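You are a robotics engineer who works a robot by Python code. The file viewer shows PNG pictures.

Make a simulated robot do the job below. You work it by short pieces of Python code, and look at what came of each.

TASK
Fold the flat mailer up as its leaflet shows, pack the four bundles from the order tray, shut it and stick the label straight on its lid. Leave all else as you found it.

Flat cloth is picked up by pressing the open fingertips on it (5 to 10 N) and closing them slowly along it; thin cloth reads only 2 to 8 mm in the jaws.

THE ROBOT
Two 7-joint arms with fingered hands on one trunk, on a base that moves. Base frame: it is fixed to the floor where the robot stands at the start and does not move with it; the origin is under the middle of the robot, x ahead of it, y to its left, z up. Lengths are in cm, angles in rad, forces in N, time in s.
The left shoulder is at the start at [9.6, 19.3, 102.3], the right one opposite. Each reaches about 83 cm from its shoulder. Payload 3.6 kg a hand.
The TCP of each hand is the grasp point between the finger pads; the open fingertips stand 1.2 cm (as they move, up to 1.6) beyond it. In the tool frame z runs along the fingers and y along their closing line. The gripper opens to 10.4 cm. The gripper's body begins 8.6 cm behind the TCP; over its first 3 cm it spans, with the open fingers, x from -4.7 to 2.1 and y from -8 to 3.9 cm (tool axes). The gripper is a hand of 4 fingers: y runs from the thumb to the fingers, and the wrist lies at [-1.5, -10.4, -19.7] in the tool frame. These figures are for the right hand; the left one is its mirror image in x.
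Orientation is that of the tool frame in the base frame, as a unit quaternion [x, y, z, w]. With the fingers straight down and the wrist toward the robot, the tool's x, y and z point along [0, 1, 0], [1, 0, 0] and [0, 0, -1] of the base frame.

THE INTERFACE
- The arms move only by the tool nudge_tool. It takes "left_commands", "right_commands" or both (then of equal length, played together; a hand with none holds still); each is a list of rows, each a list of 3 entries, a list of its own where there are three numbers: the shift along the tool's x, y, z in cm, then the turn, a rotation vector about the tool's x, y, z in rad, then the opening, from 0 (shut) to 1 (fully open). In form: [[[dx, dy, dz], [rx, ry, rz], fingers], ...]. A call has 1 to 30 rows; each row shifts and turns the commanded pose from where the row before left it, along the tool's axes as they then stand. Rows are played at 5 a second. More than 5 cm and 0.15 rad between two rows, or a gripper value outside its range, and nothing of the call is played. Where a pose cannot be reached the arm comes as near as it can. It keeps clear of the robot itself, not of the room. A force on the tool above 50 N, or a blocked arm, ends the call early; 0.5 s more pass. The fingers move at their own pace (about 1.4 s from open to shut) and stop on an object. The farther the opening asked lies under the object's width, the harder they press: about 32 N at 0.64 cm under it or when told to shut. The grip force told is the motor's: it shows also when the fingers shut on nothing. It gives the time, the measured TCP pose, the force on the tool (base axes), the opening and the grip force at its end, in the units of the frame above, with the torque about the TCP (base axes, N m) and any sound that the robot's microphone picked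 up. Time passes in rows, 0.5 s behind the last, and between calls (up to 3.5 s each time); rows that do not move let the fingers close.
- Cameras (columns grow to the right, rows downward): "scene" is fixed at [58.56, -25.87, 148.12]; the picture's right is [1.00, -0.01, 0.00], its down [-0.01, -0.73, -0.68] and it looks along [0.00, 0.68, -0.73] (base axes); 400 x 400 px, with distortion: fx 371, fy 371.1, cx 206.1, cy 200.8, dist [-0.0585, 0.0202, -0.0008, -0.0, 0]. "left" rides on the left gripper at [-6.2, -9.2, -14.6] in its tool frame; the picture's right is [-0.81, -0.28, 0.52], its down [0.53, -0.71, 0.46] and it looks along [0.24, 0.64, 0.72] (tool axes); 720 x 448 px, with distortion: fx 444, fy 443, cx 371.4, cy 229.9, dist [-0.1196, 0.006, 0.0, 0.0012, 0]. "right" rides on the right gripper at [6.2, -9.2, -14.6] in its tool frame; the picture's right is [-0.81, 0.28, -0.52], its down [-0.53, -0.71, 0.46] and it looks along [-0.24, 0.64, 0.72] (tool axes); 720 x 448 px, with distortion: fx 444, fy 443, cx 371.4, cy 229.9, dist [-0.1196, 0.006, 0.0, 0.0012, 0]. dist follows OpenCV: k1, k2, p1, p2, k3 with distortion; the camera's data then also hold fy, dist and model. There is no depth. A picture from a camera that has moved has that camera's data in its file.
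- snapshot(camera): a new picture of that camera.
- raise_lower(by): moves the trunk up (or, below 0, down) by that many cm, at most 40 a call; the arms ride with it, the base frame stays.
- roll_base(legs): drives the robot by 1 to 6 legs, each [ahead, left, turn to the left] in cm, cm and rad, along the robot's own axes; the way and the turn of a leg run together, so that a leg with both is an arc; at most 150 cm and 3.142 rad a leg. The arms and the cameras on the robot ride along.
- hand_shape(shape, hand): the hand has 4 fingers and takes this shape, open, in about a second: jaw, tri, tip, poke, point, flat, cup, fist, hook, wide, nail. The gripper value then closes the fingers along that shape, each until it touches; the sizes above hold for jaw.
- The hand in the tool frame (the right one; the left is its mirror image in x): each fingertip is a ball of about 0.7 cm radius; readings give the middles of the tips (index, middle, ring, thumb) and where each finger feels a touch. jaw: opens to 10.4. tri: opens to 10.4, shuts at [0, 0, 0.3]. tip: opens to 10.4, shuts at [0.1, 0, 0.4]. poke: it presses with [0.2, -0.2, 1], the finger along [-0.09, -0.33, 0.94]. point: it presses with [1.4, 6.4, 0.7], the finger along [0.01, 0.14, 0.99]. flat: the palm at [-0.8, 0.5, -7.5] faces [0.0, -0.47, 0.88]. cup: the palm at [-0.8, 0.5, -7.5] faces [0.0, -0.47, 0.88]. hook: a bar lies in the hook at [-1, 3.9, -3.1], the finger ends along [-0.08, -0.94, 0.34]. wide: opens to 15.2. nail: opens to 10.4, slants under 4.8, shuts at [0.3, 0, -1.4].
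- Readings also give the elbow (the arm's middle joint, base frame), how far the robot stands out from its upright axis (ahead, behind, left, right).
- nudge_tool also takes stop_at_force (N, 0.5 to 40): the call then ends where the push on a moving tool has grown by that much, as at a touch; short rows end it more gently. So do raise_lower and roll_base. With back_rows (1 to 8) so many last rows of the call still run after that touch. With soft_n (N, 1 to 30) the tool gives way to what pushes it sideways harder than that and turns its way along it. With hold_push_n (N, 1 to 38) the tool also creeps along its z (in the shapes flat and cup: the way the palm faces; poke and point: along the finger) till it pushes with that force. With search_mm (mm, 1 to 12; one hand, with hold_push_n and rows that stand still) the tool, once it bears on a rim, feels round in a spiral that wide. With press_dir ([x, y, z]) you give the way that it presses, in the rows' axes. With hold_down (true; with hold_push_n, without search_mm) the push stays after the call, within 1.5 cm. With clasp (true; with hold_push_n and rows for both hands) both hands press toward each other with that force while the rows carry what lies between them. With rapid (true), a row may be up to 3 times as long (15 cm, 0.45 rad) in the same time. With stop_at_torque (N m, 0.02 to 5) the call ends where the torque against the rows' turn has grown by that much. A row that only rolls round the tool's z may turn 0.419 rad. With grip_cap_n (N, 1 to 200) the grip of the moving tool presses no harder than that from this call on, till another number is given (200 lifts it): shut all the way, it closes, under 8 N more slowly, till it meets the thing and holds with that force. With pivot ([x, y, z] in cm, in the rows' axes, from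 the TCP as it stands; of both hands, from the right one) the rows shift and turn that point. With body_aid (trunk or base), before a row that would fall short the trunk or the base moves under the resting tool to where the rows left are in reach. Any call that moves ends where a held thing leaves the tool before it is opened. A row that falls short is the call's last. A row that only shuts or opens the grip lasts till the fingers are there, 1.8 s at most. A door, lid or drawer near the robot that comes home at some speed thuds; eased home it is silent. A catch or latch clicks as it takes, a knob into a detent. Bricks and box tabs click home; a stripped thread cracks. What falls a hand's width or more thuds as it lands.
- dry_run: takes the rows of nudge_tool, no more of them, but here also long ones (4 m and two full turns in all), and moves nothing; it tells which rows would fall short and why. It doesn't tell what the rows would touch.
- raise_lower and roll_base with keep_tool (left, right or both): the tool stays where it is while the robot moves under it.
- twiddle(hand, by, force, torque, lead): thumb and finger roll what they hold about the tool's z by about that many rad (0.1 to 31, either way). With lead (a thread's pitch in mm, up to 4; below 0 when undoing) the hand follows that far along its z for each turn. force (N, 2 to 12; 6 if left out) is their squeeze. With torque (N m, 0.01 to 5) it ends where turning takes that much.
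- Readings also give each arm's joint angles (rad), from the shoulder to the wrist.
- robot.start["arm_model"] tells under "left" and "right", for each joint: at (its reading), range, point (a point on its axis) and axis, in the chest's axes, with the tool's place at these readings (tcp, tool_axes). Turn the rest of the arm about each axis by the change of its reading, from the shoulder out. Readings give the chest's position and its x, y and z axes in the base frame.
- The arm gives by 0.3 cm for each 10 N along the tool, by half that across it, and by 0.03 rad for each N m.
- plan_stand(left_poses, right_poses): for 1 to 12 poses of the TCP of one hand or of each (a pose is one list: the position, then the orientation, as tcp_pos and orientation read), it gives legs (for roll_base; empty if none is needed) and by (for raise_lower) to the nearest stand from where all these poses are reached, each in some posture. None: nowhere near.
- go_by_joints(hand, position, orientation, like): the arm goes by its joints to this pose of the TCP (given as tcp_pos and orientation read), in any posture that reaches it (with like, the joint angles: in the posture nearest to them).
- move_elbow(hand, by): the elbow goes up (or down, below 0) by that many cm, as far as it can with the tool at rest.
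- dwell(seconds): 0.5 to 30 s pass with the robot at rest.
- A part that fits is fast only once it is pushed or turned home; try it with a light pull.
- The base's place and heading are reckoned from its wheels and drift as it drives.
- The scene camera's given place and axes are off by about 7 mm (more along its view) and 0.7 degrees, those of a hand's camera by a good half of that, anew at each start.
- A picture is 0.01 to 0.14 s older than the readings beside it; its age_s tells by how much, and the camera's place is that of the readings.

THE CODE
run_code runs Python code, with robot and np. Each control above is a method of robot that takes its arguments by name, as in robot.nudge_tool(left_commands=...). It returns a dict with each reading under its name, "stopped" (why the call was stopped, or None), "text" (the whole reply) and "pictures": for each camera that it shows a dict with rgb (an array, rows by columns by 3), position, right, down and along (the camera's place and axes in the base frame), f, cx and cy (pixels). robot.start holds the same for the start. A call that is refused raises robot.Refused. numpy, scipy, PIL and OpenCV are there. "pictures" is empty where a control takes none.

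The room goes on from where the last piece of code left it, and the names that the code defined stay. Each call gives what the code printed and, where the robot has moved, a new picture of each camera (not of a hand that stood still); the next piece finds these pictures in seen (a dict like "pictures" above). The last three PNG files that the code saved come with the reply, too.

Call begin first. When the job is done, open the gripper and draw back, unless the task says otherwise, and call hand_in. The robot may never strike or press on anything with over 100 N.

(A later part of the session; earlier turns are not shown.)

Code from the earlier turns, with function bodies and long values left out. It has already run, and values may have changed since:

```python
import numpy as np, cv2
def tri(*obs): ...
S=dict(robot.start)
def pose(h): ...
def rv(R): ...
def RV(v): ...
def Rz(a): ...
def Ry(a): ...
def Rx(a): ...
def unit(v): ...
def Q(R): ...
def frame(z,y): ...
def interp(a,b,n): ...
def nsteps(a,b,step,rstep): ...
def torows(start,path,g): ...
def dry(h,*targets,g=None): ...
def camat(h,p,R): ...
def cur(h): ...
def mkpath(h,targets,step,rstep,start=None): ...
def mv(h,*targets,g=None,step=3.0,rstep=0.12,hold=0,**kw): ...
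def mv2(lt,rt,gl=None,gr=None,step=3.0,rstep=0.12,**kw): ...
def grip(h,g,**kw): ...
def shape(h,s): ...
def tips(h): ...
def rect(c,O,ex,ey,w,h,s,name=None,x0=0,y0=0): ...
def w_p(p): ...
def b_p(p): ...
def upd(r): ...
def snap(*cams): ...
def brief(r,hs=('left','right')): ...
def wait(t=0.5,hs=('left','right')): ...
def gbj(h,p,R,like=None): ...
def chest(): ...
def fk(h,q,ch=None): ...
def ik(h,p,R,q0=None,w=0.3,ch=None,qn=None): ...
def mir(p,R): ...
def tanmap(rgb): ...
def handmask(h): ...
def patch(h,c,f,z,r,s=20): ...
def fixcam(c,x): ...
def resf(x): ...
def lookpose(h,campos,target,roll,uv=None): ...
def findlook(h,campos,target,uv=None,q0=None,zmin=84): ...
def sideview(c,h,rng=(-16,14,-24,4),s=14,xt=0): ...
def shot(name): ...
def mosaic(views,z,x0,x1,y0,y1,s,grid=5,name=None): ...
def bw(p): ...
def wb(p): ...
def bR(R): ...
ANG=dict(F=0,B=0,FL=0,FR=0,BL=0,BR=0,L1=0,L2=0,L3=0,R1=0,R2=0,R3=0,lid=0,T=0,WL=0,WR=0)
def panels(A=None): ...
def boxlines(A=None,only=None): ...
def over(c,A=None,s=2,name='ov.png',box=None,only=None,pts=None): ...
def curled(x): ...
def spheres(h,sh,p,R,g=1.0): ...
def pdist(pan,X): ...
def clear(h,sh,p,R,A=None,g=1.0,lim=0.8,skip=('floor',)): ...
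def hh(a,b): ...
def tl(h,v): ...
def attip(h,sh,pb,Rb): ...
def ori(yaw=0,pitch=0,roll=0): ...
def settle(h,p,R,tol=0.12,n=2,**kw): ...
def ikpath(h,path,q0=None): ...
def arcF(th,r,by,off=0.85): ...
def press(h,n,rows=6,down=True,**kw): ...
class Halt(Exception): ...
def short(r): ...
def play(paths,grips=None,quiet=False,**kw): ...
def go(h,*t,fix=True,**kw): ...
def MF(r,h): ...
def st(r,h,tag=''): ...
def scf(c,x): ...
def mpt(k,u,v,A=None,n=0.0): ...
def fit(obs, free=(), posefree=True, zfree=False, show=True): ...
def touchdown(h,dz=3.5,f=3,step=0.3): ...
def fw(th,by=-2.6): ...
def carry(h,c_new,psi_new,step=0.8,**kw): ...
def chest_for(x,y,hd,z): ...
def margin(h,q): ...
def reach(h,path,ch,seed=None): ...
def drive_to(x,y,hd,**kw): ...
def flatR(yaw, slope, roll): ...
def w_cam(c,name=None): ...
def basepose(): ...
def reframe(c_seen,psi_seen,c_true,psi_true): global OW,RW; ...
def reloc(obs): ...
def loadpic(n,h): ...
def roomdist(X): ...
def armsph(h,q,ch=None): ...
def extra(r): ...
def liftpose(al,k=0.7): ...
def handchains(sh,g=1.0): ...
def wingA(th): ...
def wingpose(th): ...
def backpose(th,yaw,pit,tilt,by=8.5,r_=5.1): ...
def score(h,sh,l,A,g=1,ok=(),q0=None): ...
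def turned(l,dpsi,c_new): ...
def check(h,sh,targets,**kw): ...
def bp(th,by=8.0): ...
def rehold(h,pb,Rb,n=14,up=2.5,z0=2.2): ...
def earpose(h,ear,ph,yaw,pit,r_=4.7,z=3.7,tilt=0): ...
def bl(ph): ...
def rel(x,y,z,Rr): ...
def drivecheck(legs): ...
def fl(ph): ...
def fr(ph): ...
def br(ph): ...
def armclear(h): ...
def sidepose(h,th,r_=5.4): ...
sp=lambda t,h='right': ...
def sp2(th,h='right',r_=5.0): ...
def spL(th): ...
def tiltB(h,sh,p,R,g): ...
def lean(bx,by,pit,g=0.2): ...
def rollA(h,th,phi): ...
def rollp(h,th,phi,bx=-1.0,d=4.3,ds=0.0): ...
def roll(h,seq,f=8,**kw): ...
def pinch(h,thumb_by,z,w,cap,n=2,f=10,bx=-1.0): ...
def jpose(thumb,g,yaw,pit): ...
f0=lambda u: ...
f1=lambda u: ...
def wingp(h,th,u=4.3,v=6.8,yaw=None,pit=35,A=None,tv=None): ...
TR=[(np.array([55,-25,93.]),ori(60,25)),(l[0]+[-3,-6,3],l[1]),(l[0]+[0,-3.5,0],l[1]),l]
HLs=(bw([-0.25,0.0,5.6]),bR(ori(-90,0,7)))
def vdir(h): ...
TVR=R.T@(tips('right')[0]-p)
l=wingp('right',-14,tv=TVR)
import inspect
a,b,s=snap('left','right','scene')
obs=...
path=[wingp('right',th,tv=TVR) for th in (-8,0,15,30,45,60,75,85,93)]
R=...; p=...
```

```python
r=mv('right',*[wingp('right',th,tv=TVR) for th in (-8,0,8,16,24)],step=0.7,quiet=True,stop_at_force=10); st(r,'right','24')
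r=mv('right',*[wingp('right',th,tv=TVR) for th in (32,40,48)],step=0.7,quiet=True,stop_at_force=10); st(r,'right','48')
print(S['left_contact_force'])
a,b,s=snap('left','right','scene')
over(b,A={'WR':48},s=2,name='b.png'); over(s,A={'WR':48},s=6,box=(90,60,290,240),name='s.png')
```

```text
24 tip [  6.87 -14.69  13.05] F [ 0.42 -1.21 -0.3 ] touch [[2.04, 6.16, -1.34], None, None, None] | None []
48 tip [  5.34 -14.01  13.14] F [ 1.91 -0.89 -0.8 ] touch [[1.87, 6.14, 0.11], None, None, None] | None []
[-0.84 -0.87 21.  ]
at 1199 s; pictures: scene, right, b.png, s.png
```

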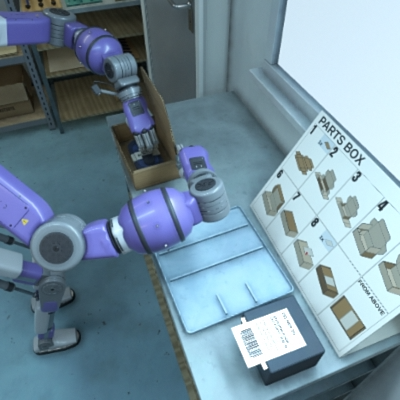

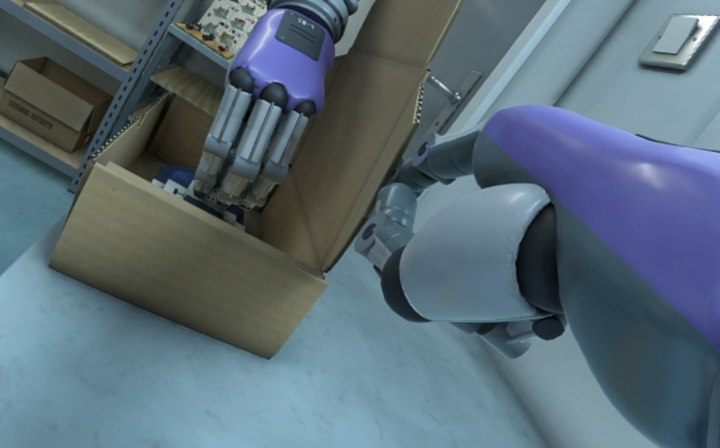

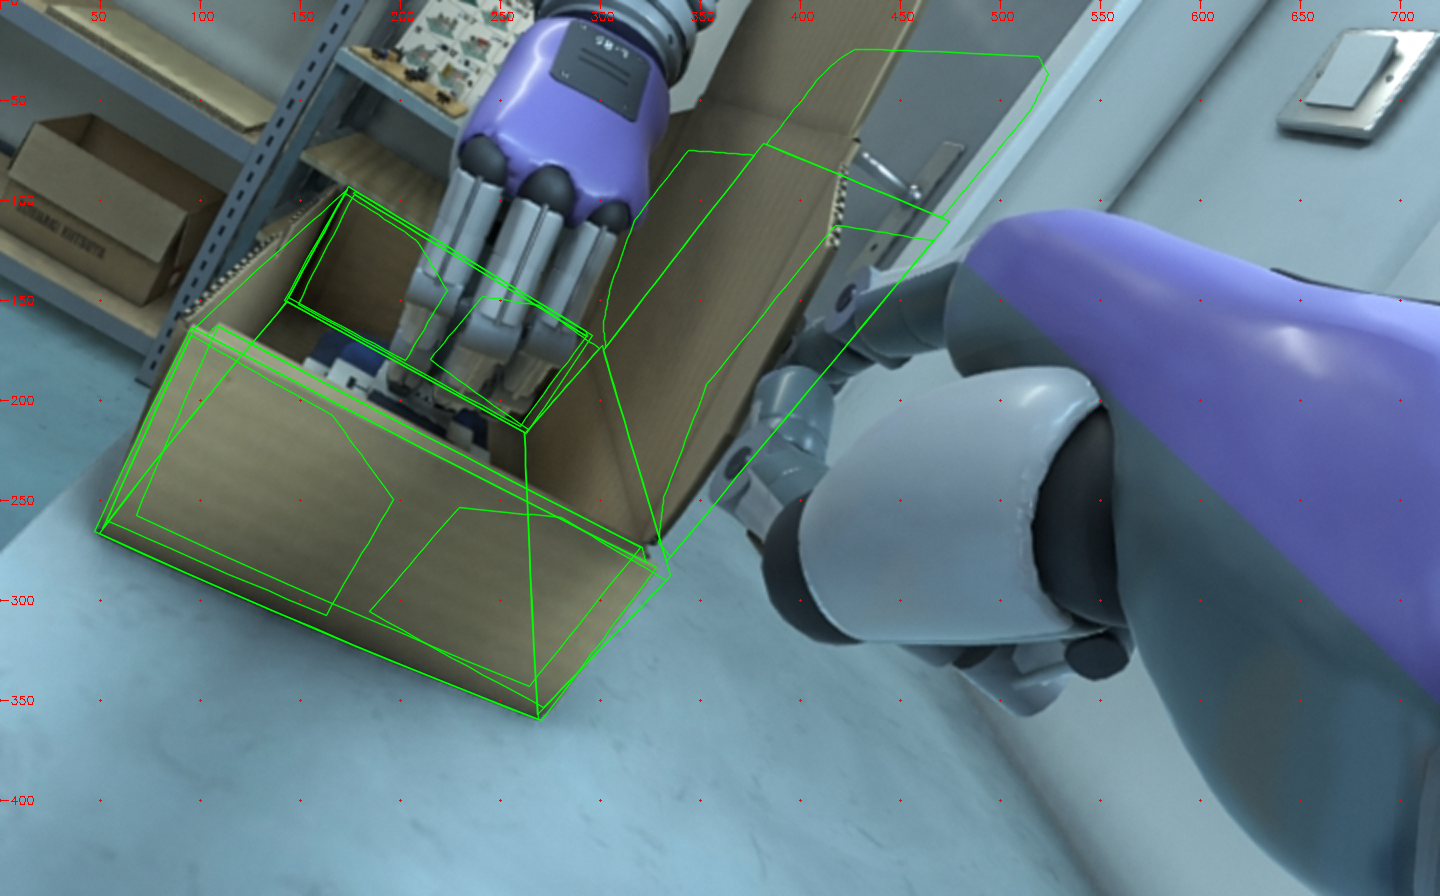

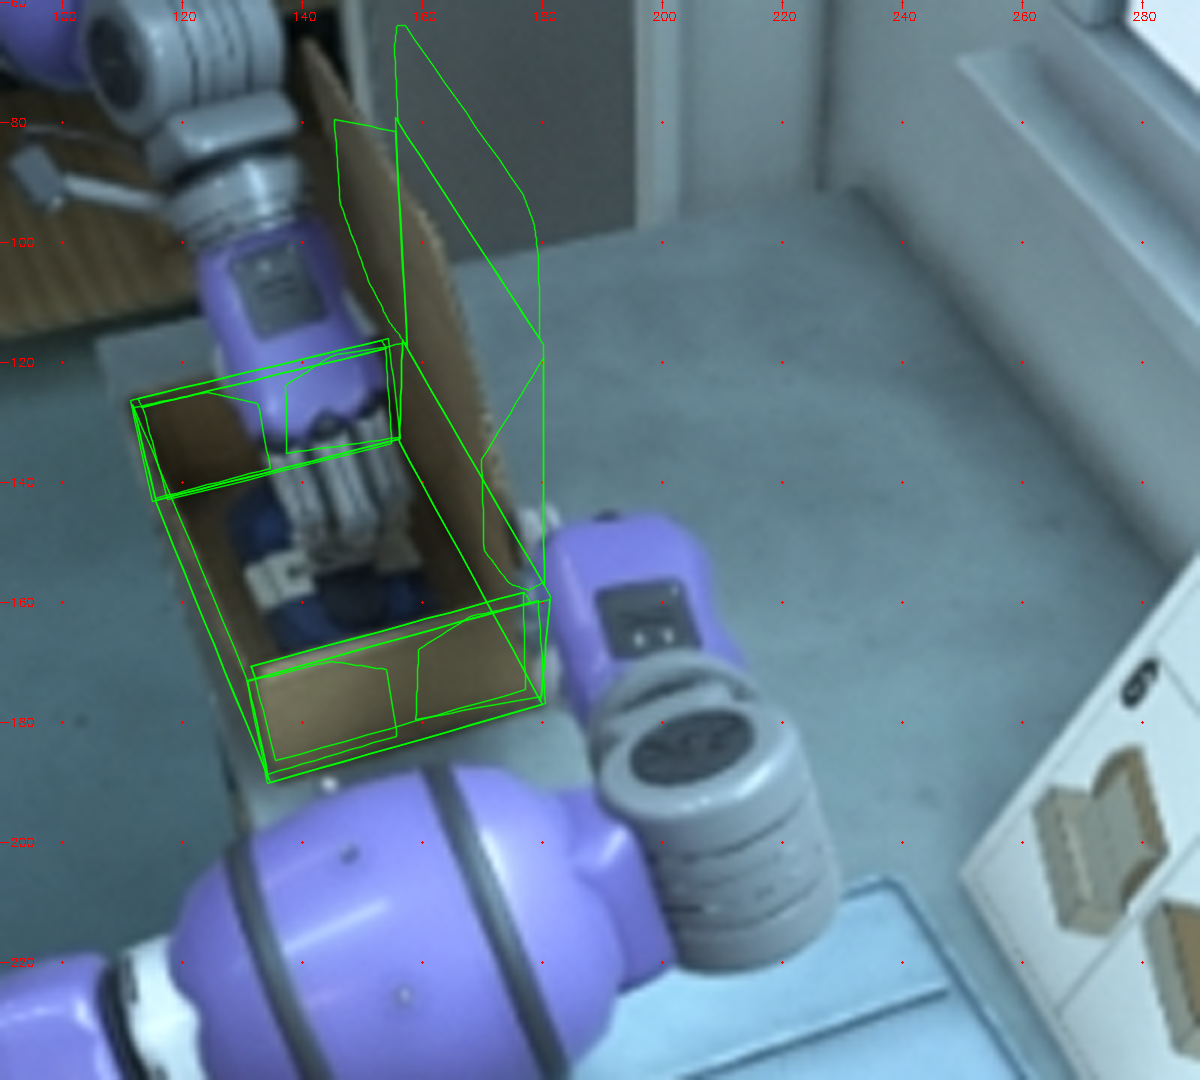

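```python
obs=[(b,('WR',5.4,10.5),(416,123)),(b,('lid',12.9,-10.2),(428,70)),(b,('lid',12.9,10.2),(348,54)),(b,('B',6.3,-11),(326,279)),(b,('WR',0,.2),(324,272))]
fit(obs,free=['B','lid','WR'],posefree=False)
over(b,s=2,name='b.png'); over(a,s=2,name='a.png')
print(clear('left','jaw',*pose('left'),None,0.06,2.5))
print(wb(wingp('right',ANG['WR'],tv=TVR)[0]+pose('right')[1]@TVR))
```

```text
fit c [58.65  0.52 76.05] psi 3.80 deg {'B': np.float64(90.0), 'lid': np.float64(9.5), 'WR': np.float64(14.7)} res [-0.4  0.9 -1.2  2.7  3.4 -4.4 -1.5  2.4  0.  -0.4]
{'lid:palm': 1.6, 'lid:wrist': 1.9, 'T:palm': 1.9, 'T:wrist': 1.1}
[  5.55 -14.55  12.95]
at 1199 s; pictures: b.png, a.png
```

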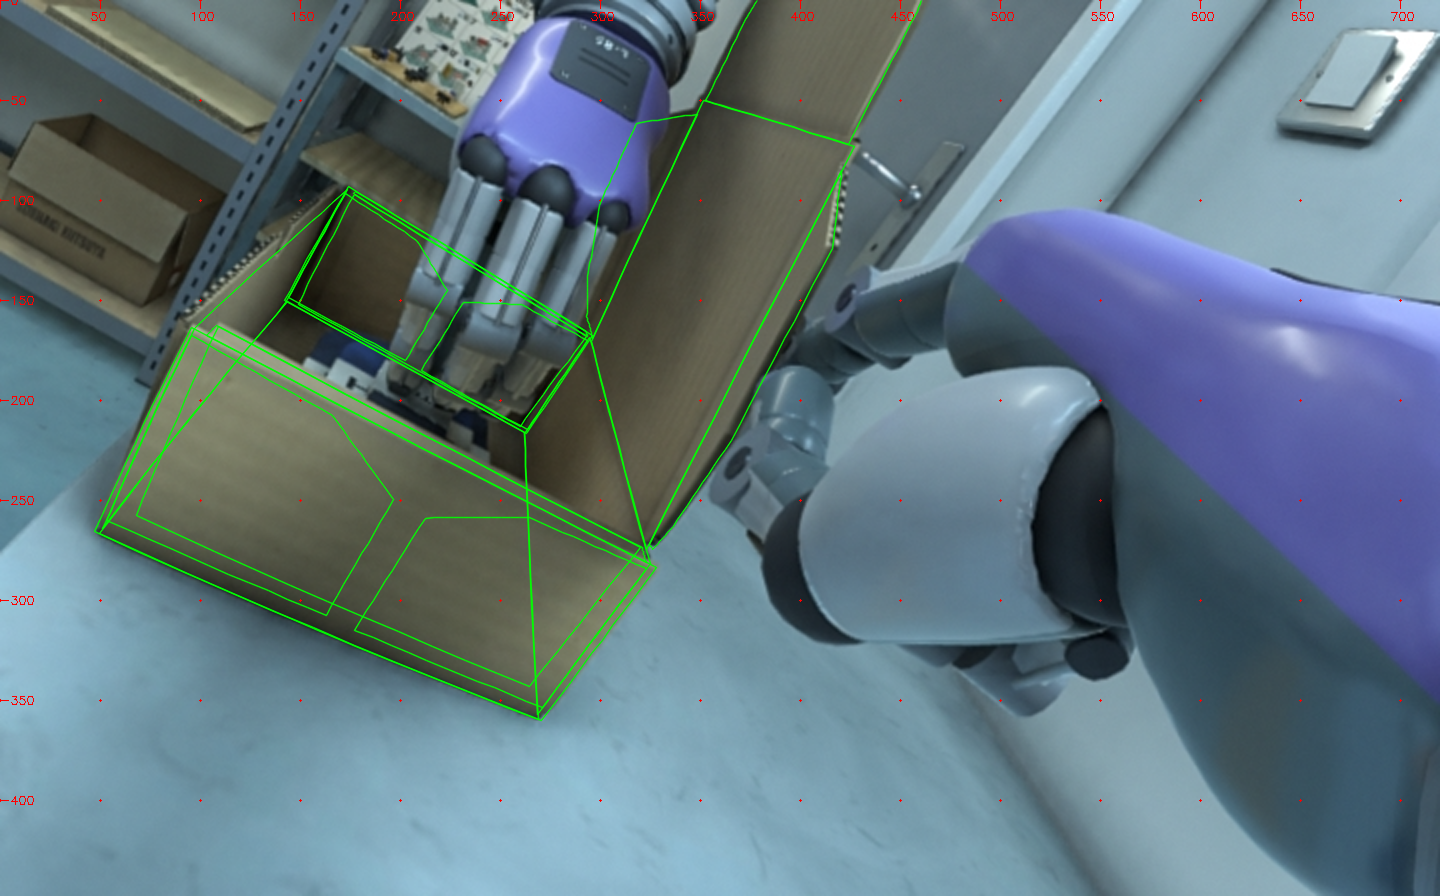

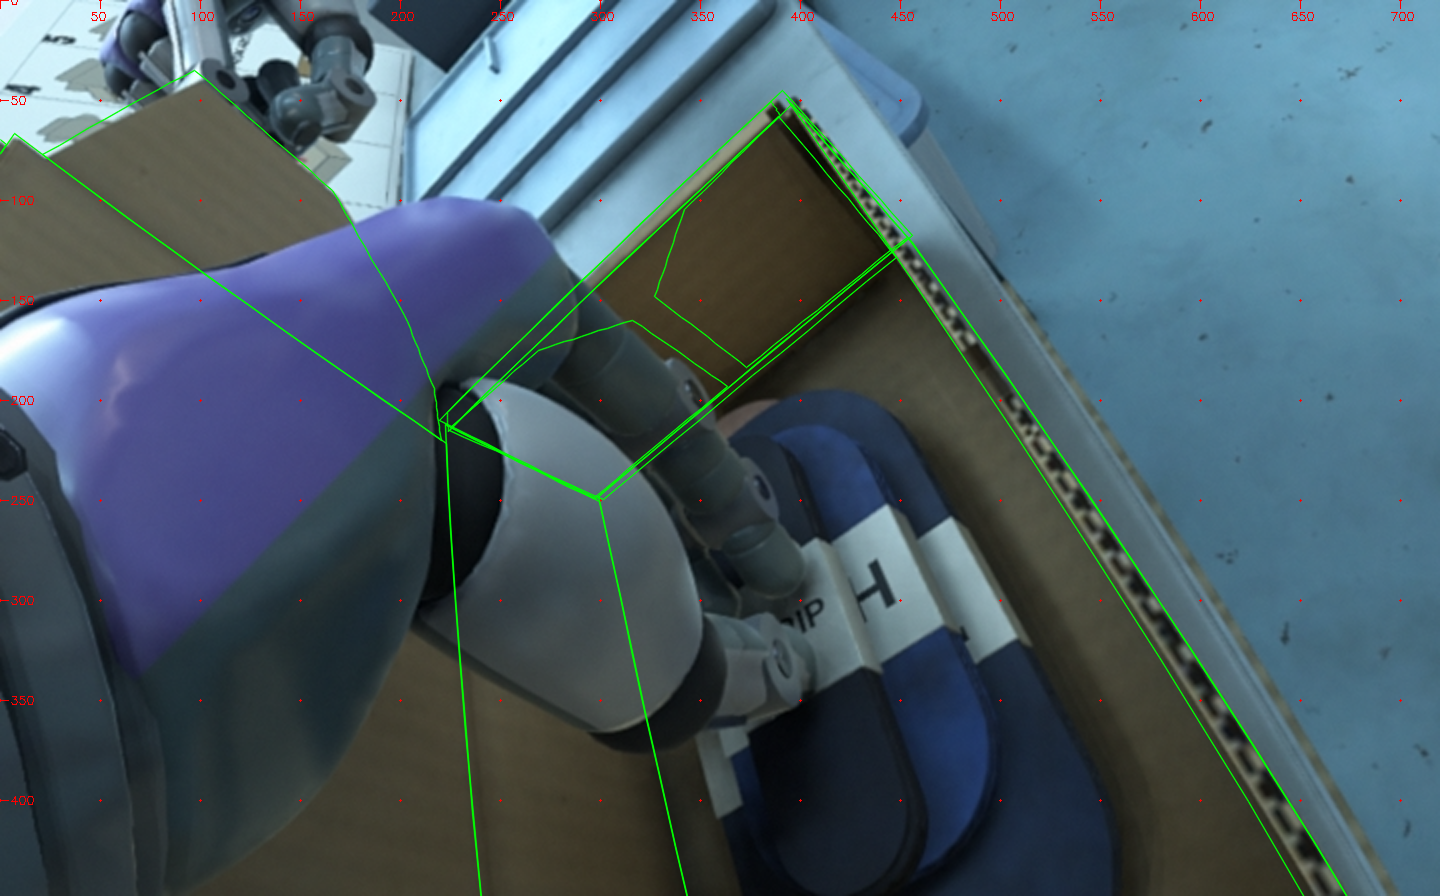

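```python
ANG['B']=90; ANG['lid']=13
r=mv('right',*[wingp('right',th,tv=TVR) for th in (22,30,38,46,54)],step=0.7,quiet=True,stop_at_force=10); st(r,'right','54')
print(S['left_contact_force'],S['left_torque'])
a,b,s=snap('left','right','scene')
over(b,A={'WR':54},s=2,name='b.png'); over(a,A={'WR':54},s=2,name='a.png')
```

```text
54 tip [  2.36 -13.43  12.33] F [ 1.56 -0.98  1.4 ] touch [[1.9, 6.71, 0.56], None, None, None] | None []
[-0.03 -0.09 20.1 ] [-0.21  0.1   0.  ]
at 1201 s; pictures: scene, right, b.png, a.png
```

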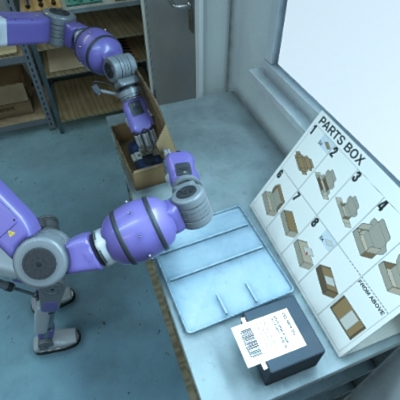

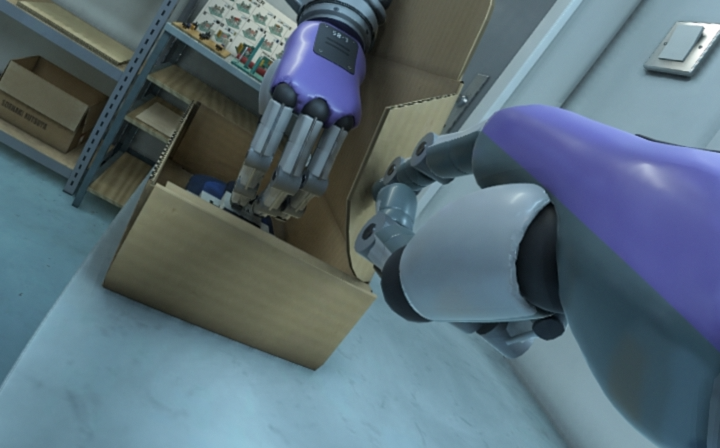

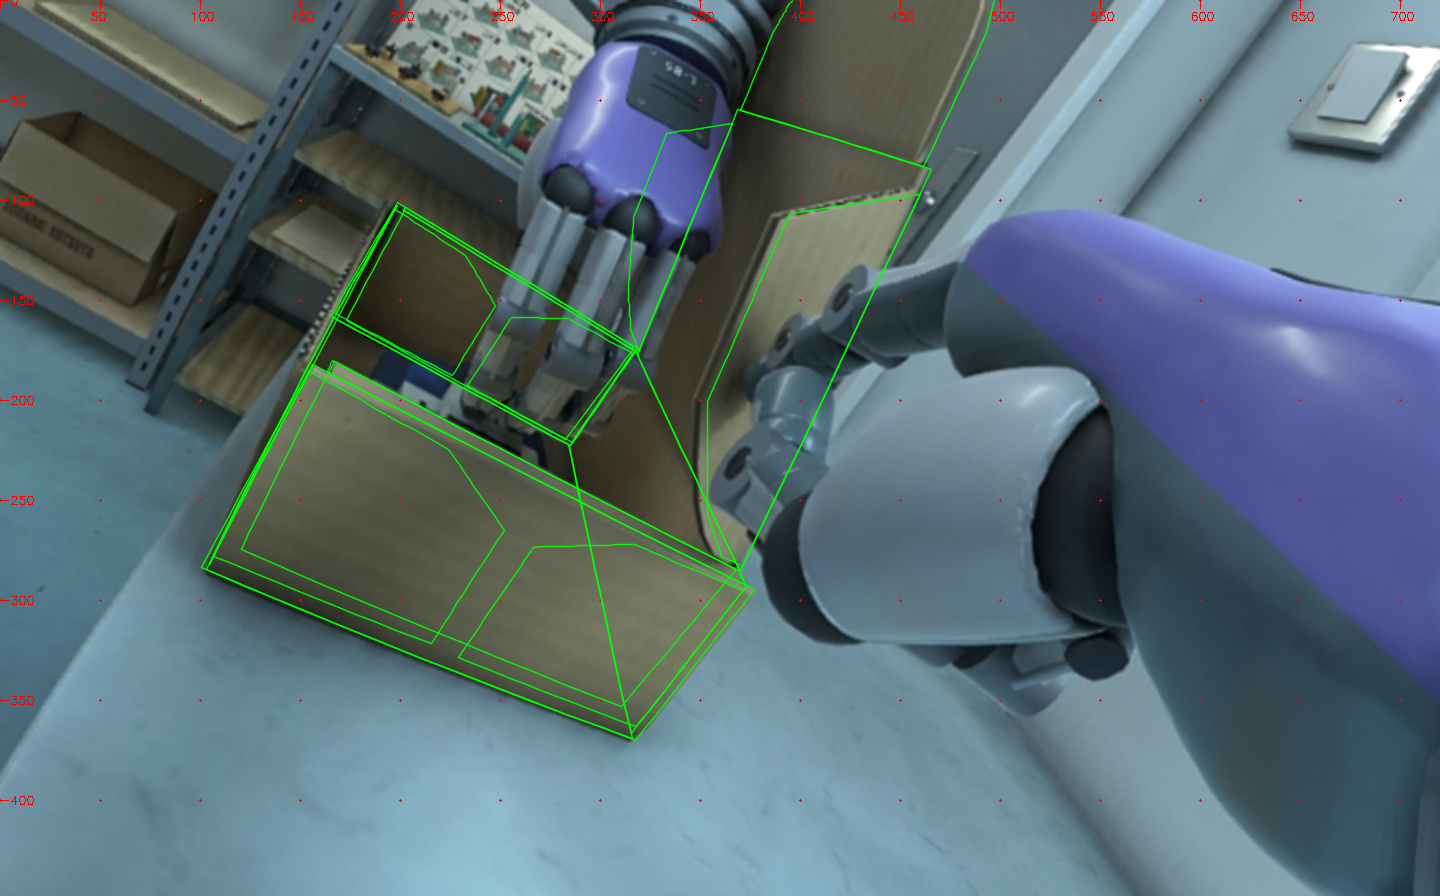

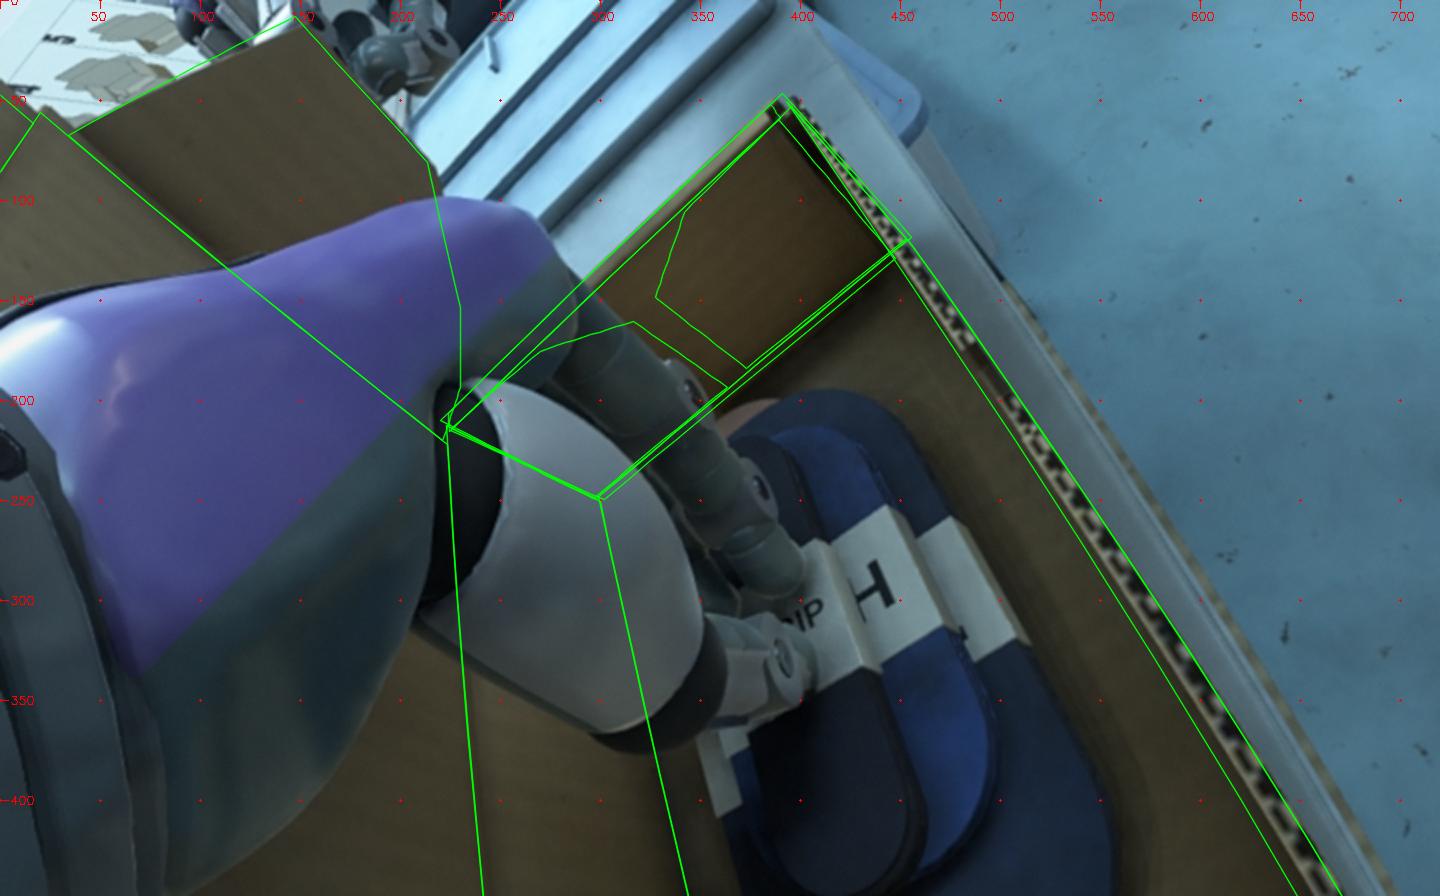

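```python
path=[wingp('right',th,u=u,A={**ANG,'lid':l},tv=TVR) for th,u,l in ((62,4.2,13),(70,4.1,12),(78,4.0,11),(86,3.9,10),(91,3.9,9))]
r=mv('right',*path,step=0.7,quiet=True,stop_at_force=10); st(r,'right','91')
print(S['left_contact_force'],S['left_torque'])
a,b,s=snap('left','right','scene')
over(b,A={'WR':91,'lid':9},s=2,name='b.png'); over(a,A={'WR':91,'lid':9},s=2,name='a.png')
```

```text
91 tip [  1.43 -11.15  12.23] F [ 0.87 -2.64  1.4 ] touch [[1.9, 6.76, 0.52], None, None, None] | None []
[ 0.51  0.24 19.6 ] [-0.16  0.16  0.  ]
at 1202 s; pictures: scene, right, b.png, a.png
```

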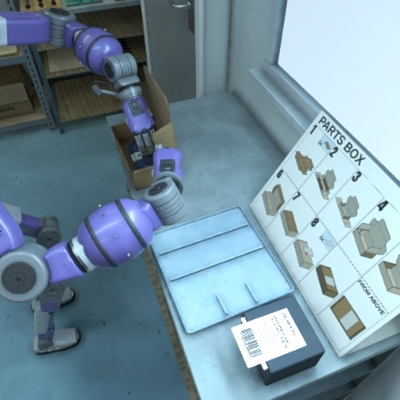

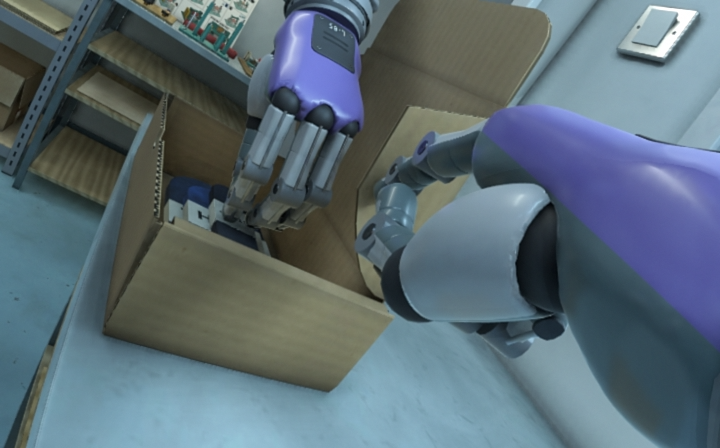

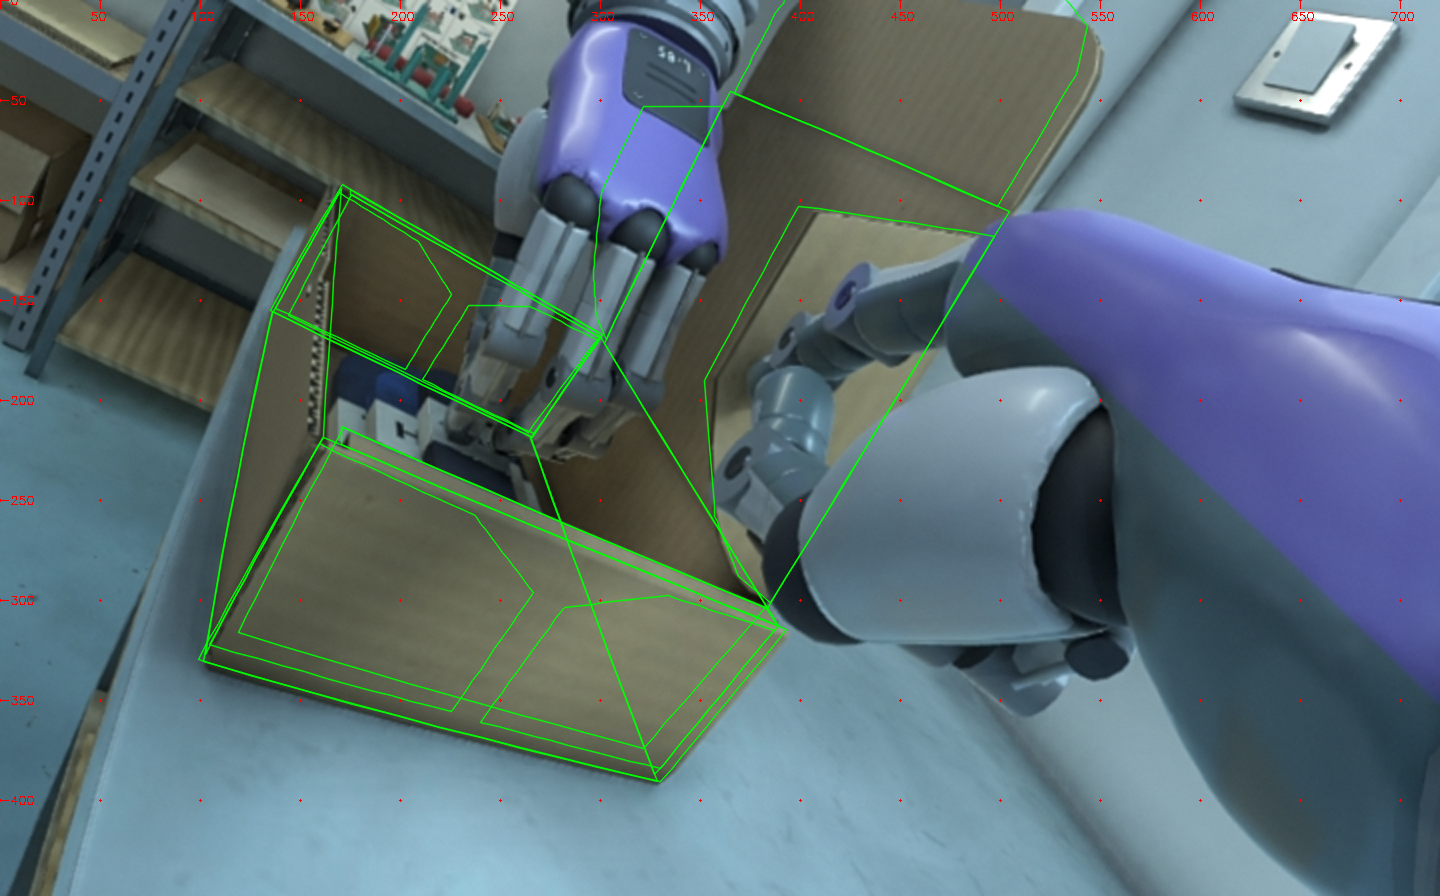

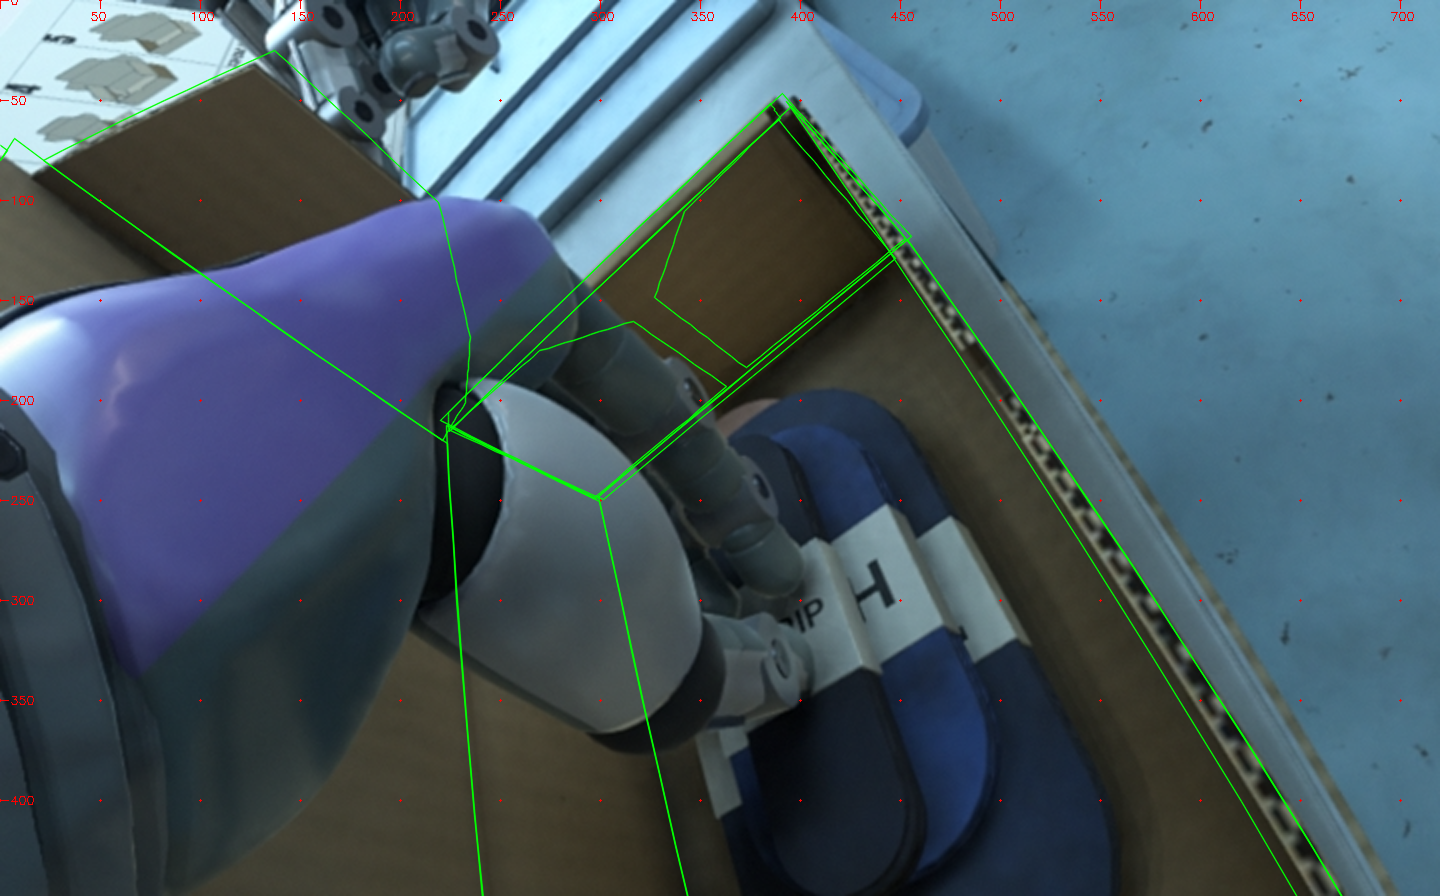

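```python
path=[wingp('right',th,u=u,A={**ANG,'lid':l},tv=TVR) for th,u,l in ((80,4.0,7),(68,4.2,5),(56,4.3,3),(45,4.5,2))]
p,R=path[-1]; path.append((p+bR(np.eye(3))@[0,-2.5,0.5],R))
r=mv('right',*path,step=0.9,quiet=True,stop_at_force=10); st(r,'right','off')
a,b,s=snap('left','right','scene')
ANG.update(B=85,lid=2,WR=60)
over(b,s=2,name='b.png'); over(a,s=2,name='a.png')
```

```text
off tip [  3.98 -16.71  13.61] F [-0.55 -0.65 -1.5 ] touch None | None []
at 1206 s; pictures: scene, right, b.png, a.png
```

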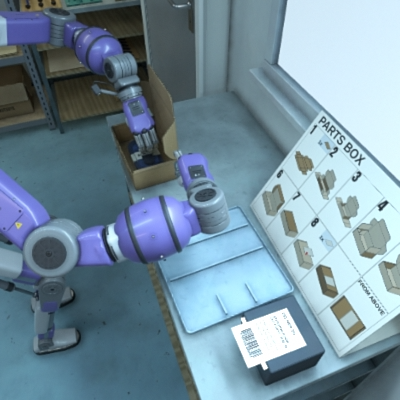

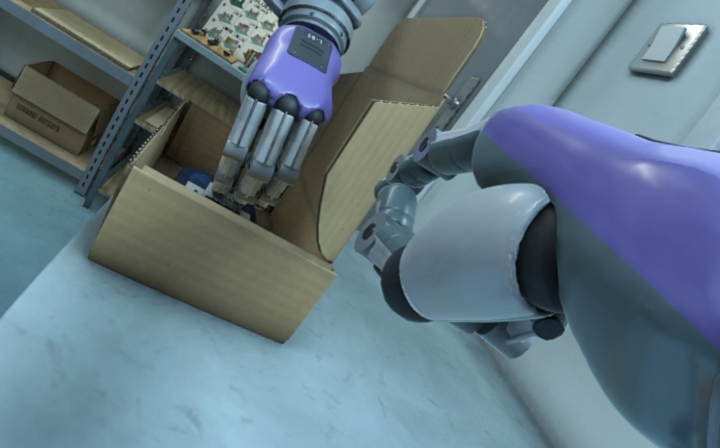

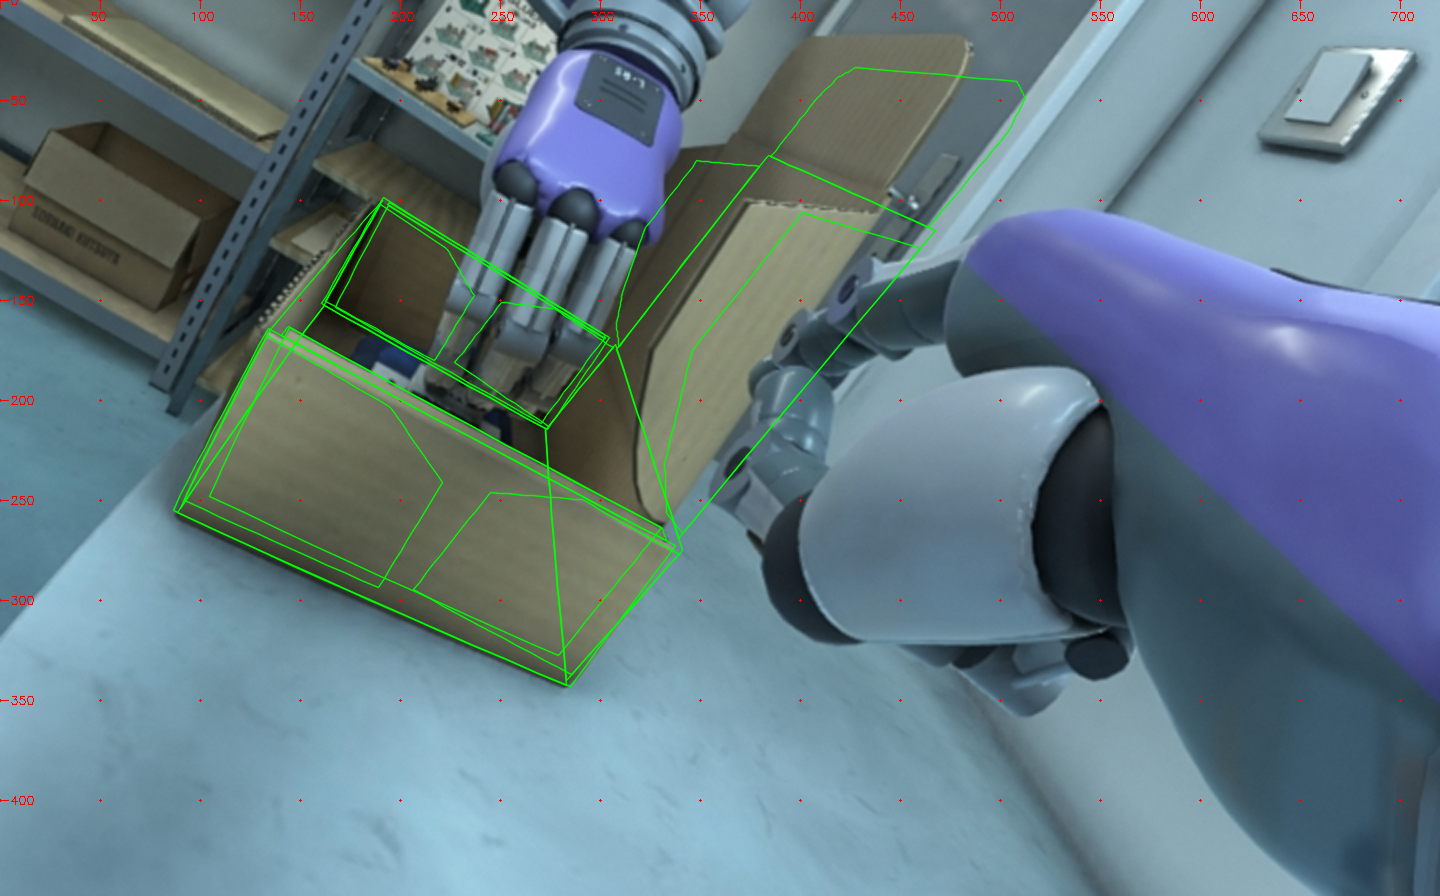

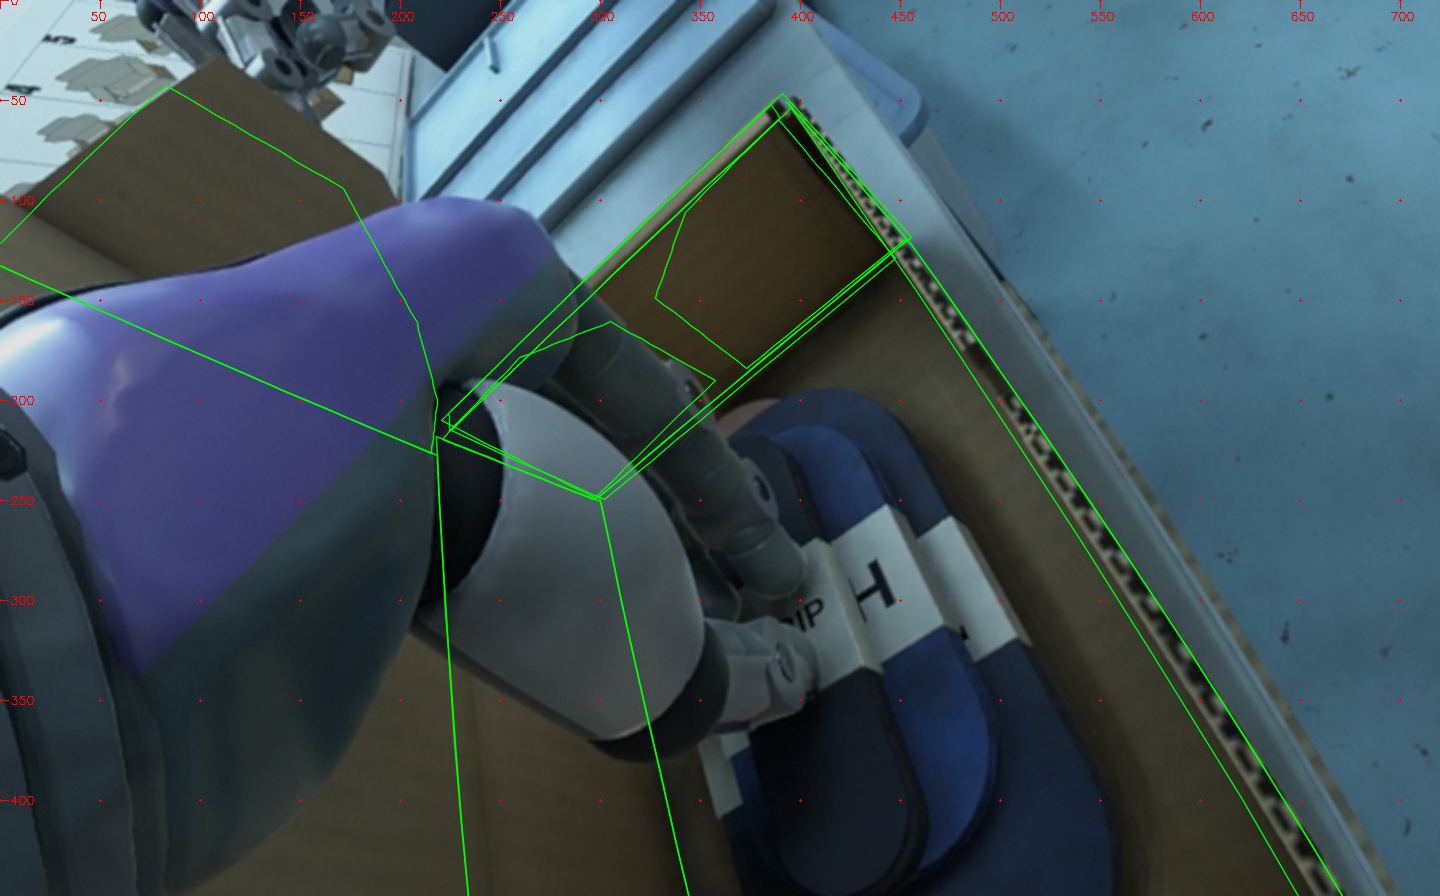

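```python
obs=[(b,('WR',5.4,10.5),(373,101)),(b,('lid',12.9,-10.2),(445,97)),(b,('lid',12.9,10.2),(366,67)),(b,('WR',0,.2),(333,261)),(a,('WR',5.4,10.5),(111,28)),(a,('WR',5.4,5.8),(190,83)),(b,('WR',5.4,5.8),(326,174))]
fit(obs,free=['B','lid','WR'],posefree=False)
over(b,s=2,name='b.png')
print(S['left_joint angles'],S['right_joint angles'])
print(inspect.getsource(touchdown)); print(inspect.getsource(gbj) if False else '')
```

```text
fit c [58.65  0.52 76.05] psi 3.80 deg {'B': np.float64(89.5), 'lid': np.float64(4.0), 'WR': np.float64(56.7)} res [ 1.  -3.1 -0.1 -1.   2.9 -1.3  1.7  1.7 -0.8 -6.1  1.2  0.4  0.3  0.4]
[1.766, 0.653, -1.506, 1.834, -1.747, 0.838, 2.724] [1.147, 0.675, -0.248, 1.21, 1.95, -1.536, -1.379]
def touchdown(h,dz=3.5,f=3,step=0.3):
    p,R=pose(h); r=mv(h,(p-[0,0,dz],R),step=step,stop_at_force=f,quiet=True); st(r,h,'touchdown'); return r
at 1206 s; pictures: b.png
```

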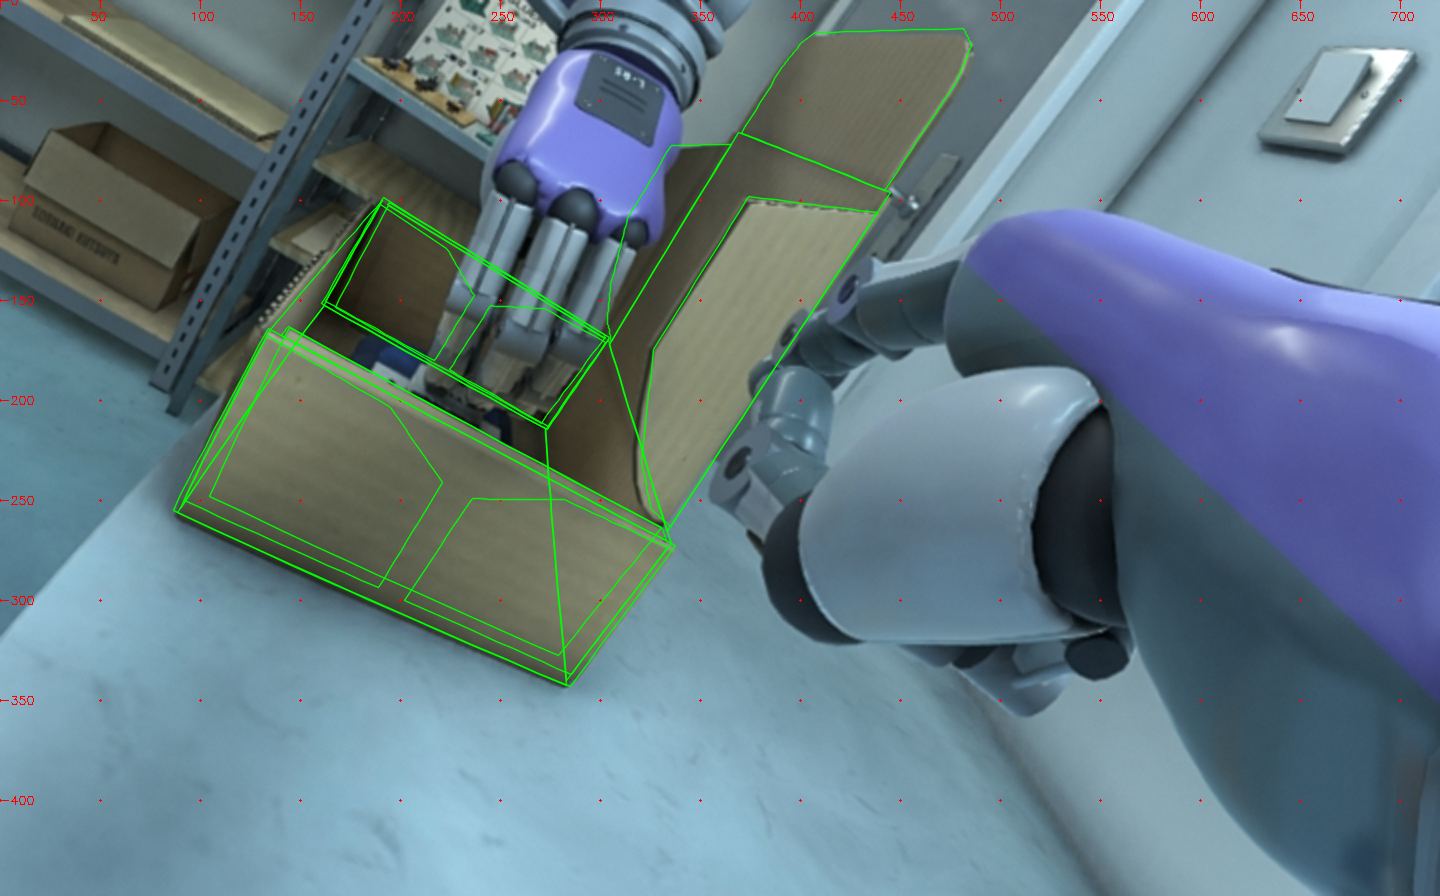

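```python
pL,RL=pose('left')
up=[(pL+[0,0,3],RL),(pL+[-3,0,8],RL),(pL+[-6,10,16],RL)]
q=check('left','jaw',up,g=0.06)
TVL=np.array([-1.32,5.95,0.29])
for th in (-5,20,50,91):
    p,R=wingp('left',th,tv=TVL); qq,ep,er=ik('left',p,R,np.array([1.15,.675,-.25,1.21,1.95,-1.5,-1.38]),w=0.05); print(th,p,qq,ep,er,margin('left',qq))
for yaw,pit in ((60,10),(60,20),(45,15),(30,15),(75,15)):
    p,R=attip('right',TVR*[1,1,1],[0,0,4.4],ori(yaw,pit))
    qq,ep,er=ik('right',p,R,w=0.05); print(yaw,pit,qq,round(ep,2),round(margin('right',qq),2),clear('right','point',p,R,{'lid':14},1.0,2.0))
```

```text
check left n=11 reach err 0.00 margin 0.11 qend [ 2.    1.05 -1.29  2.19 -1.37  1.1   2.71] {'ARM/T': (1.4, 0)}
-5 [65.5  20.59 86.04] [ 1.14  0.66 -0.26  1.25  1.93 -1.44 -1.33] 1.463330762785896e-05 5.175232894839498e-07 0.5641642450738082
20 [63.45 20.62 85.92] [ 1.03  0.71 -0.21  1.39  1.94 -1.39 -1.28] 5.122970762419255e-05 1.5546149274627086e-06 0.6212384963549711
50 [61.21 19.59 85.8 ] [ 0.9   0.73 -0.15  1.56  1.93 -1.3  -1.21] 9.01084543274157e-05 2.7831133059034385e-06 0.7107443599868837
91 [58.97 16.77 85.7 ] [ 0.68  0.7  -0.05  1.85  1.76 -1.1  -1.01] 0.00014863382233314227 5.2270103349511245e-06 0.6681119685569192
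60 10 [ 0.87  0.51 -0.43  1.99  1.02 -1.27 -0.46] 0.0 0.52 {'F:thumb': 1.9, 'R2:ring': 1.5, 'R3:ring': 1.5, 'WR:palm': 0.1, 'WR:wrist': 1.0}
60 20 [ 0.73  0.49 -0.33  1.96  1.14 -1.11 -0.65] 0.0 0.55 {'F:thumb': 1.1, 'FR:middle': 1.9, 'FR:ring': 1.7, 'FR:thumb': 1.6, 'BR:ring': 2.0, 'R1:middle': 1.9, 'R1:ring': 1.1, 'R1:thumb': 1.6, 'R2:middle': 1.2, 'R2:ring': 0.3, 'R2:thumb': 1.0, 'R3:middle': 1.2, 'R3:ring': 0.3, 'R3:thumb': 1.0, 'WR:palm': 0.7}
45 15 [ 0.6   0.28 -0.23  2.16  0.7  -1.28 -0.38] 0.0 0.35 {'F:thumb': -0.0, 'FR:ring': 1.9, 'R1:ring': 1.9, 'R2:ring': 1.2, 'R3:ring': 1.2}
30 15 [ 0.55  0.35 -0.41  2.29  0.33 -1.21  0.05] 0.0 0.23 {'F:middle': 0.7, 'F:ring': 1.4, 'F:thumb': -0.7}
75 15 [ 0.98  0.53 -0.46  1.76  1.35 -1.27 -0.84] 0.0 0.74 {'FR:thumb': 1.8, 'BR:ring': 1.9, 'R1:ring': 1.7, 'R1:thumb': 1.6, 'R2:middle': 1.4, 'R2:ring': 1.0, 'R2:thumb': 1.0, 'R3:middle': 1.4, 'R3:ring': 1.0, 'R3:thumb': 1.0, 'lid:ring': 1.5, 'lid:palm': 1.1, 'WR:palm': -2.0, 'WR:wrist': -1.1}
at 1206 s; pictures: none, as the robot has not moved
```

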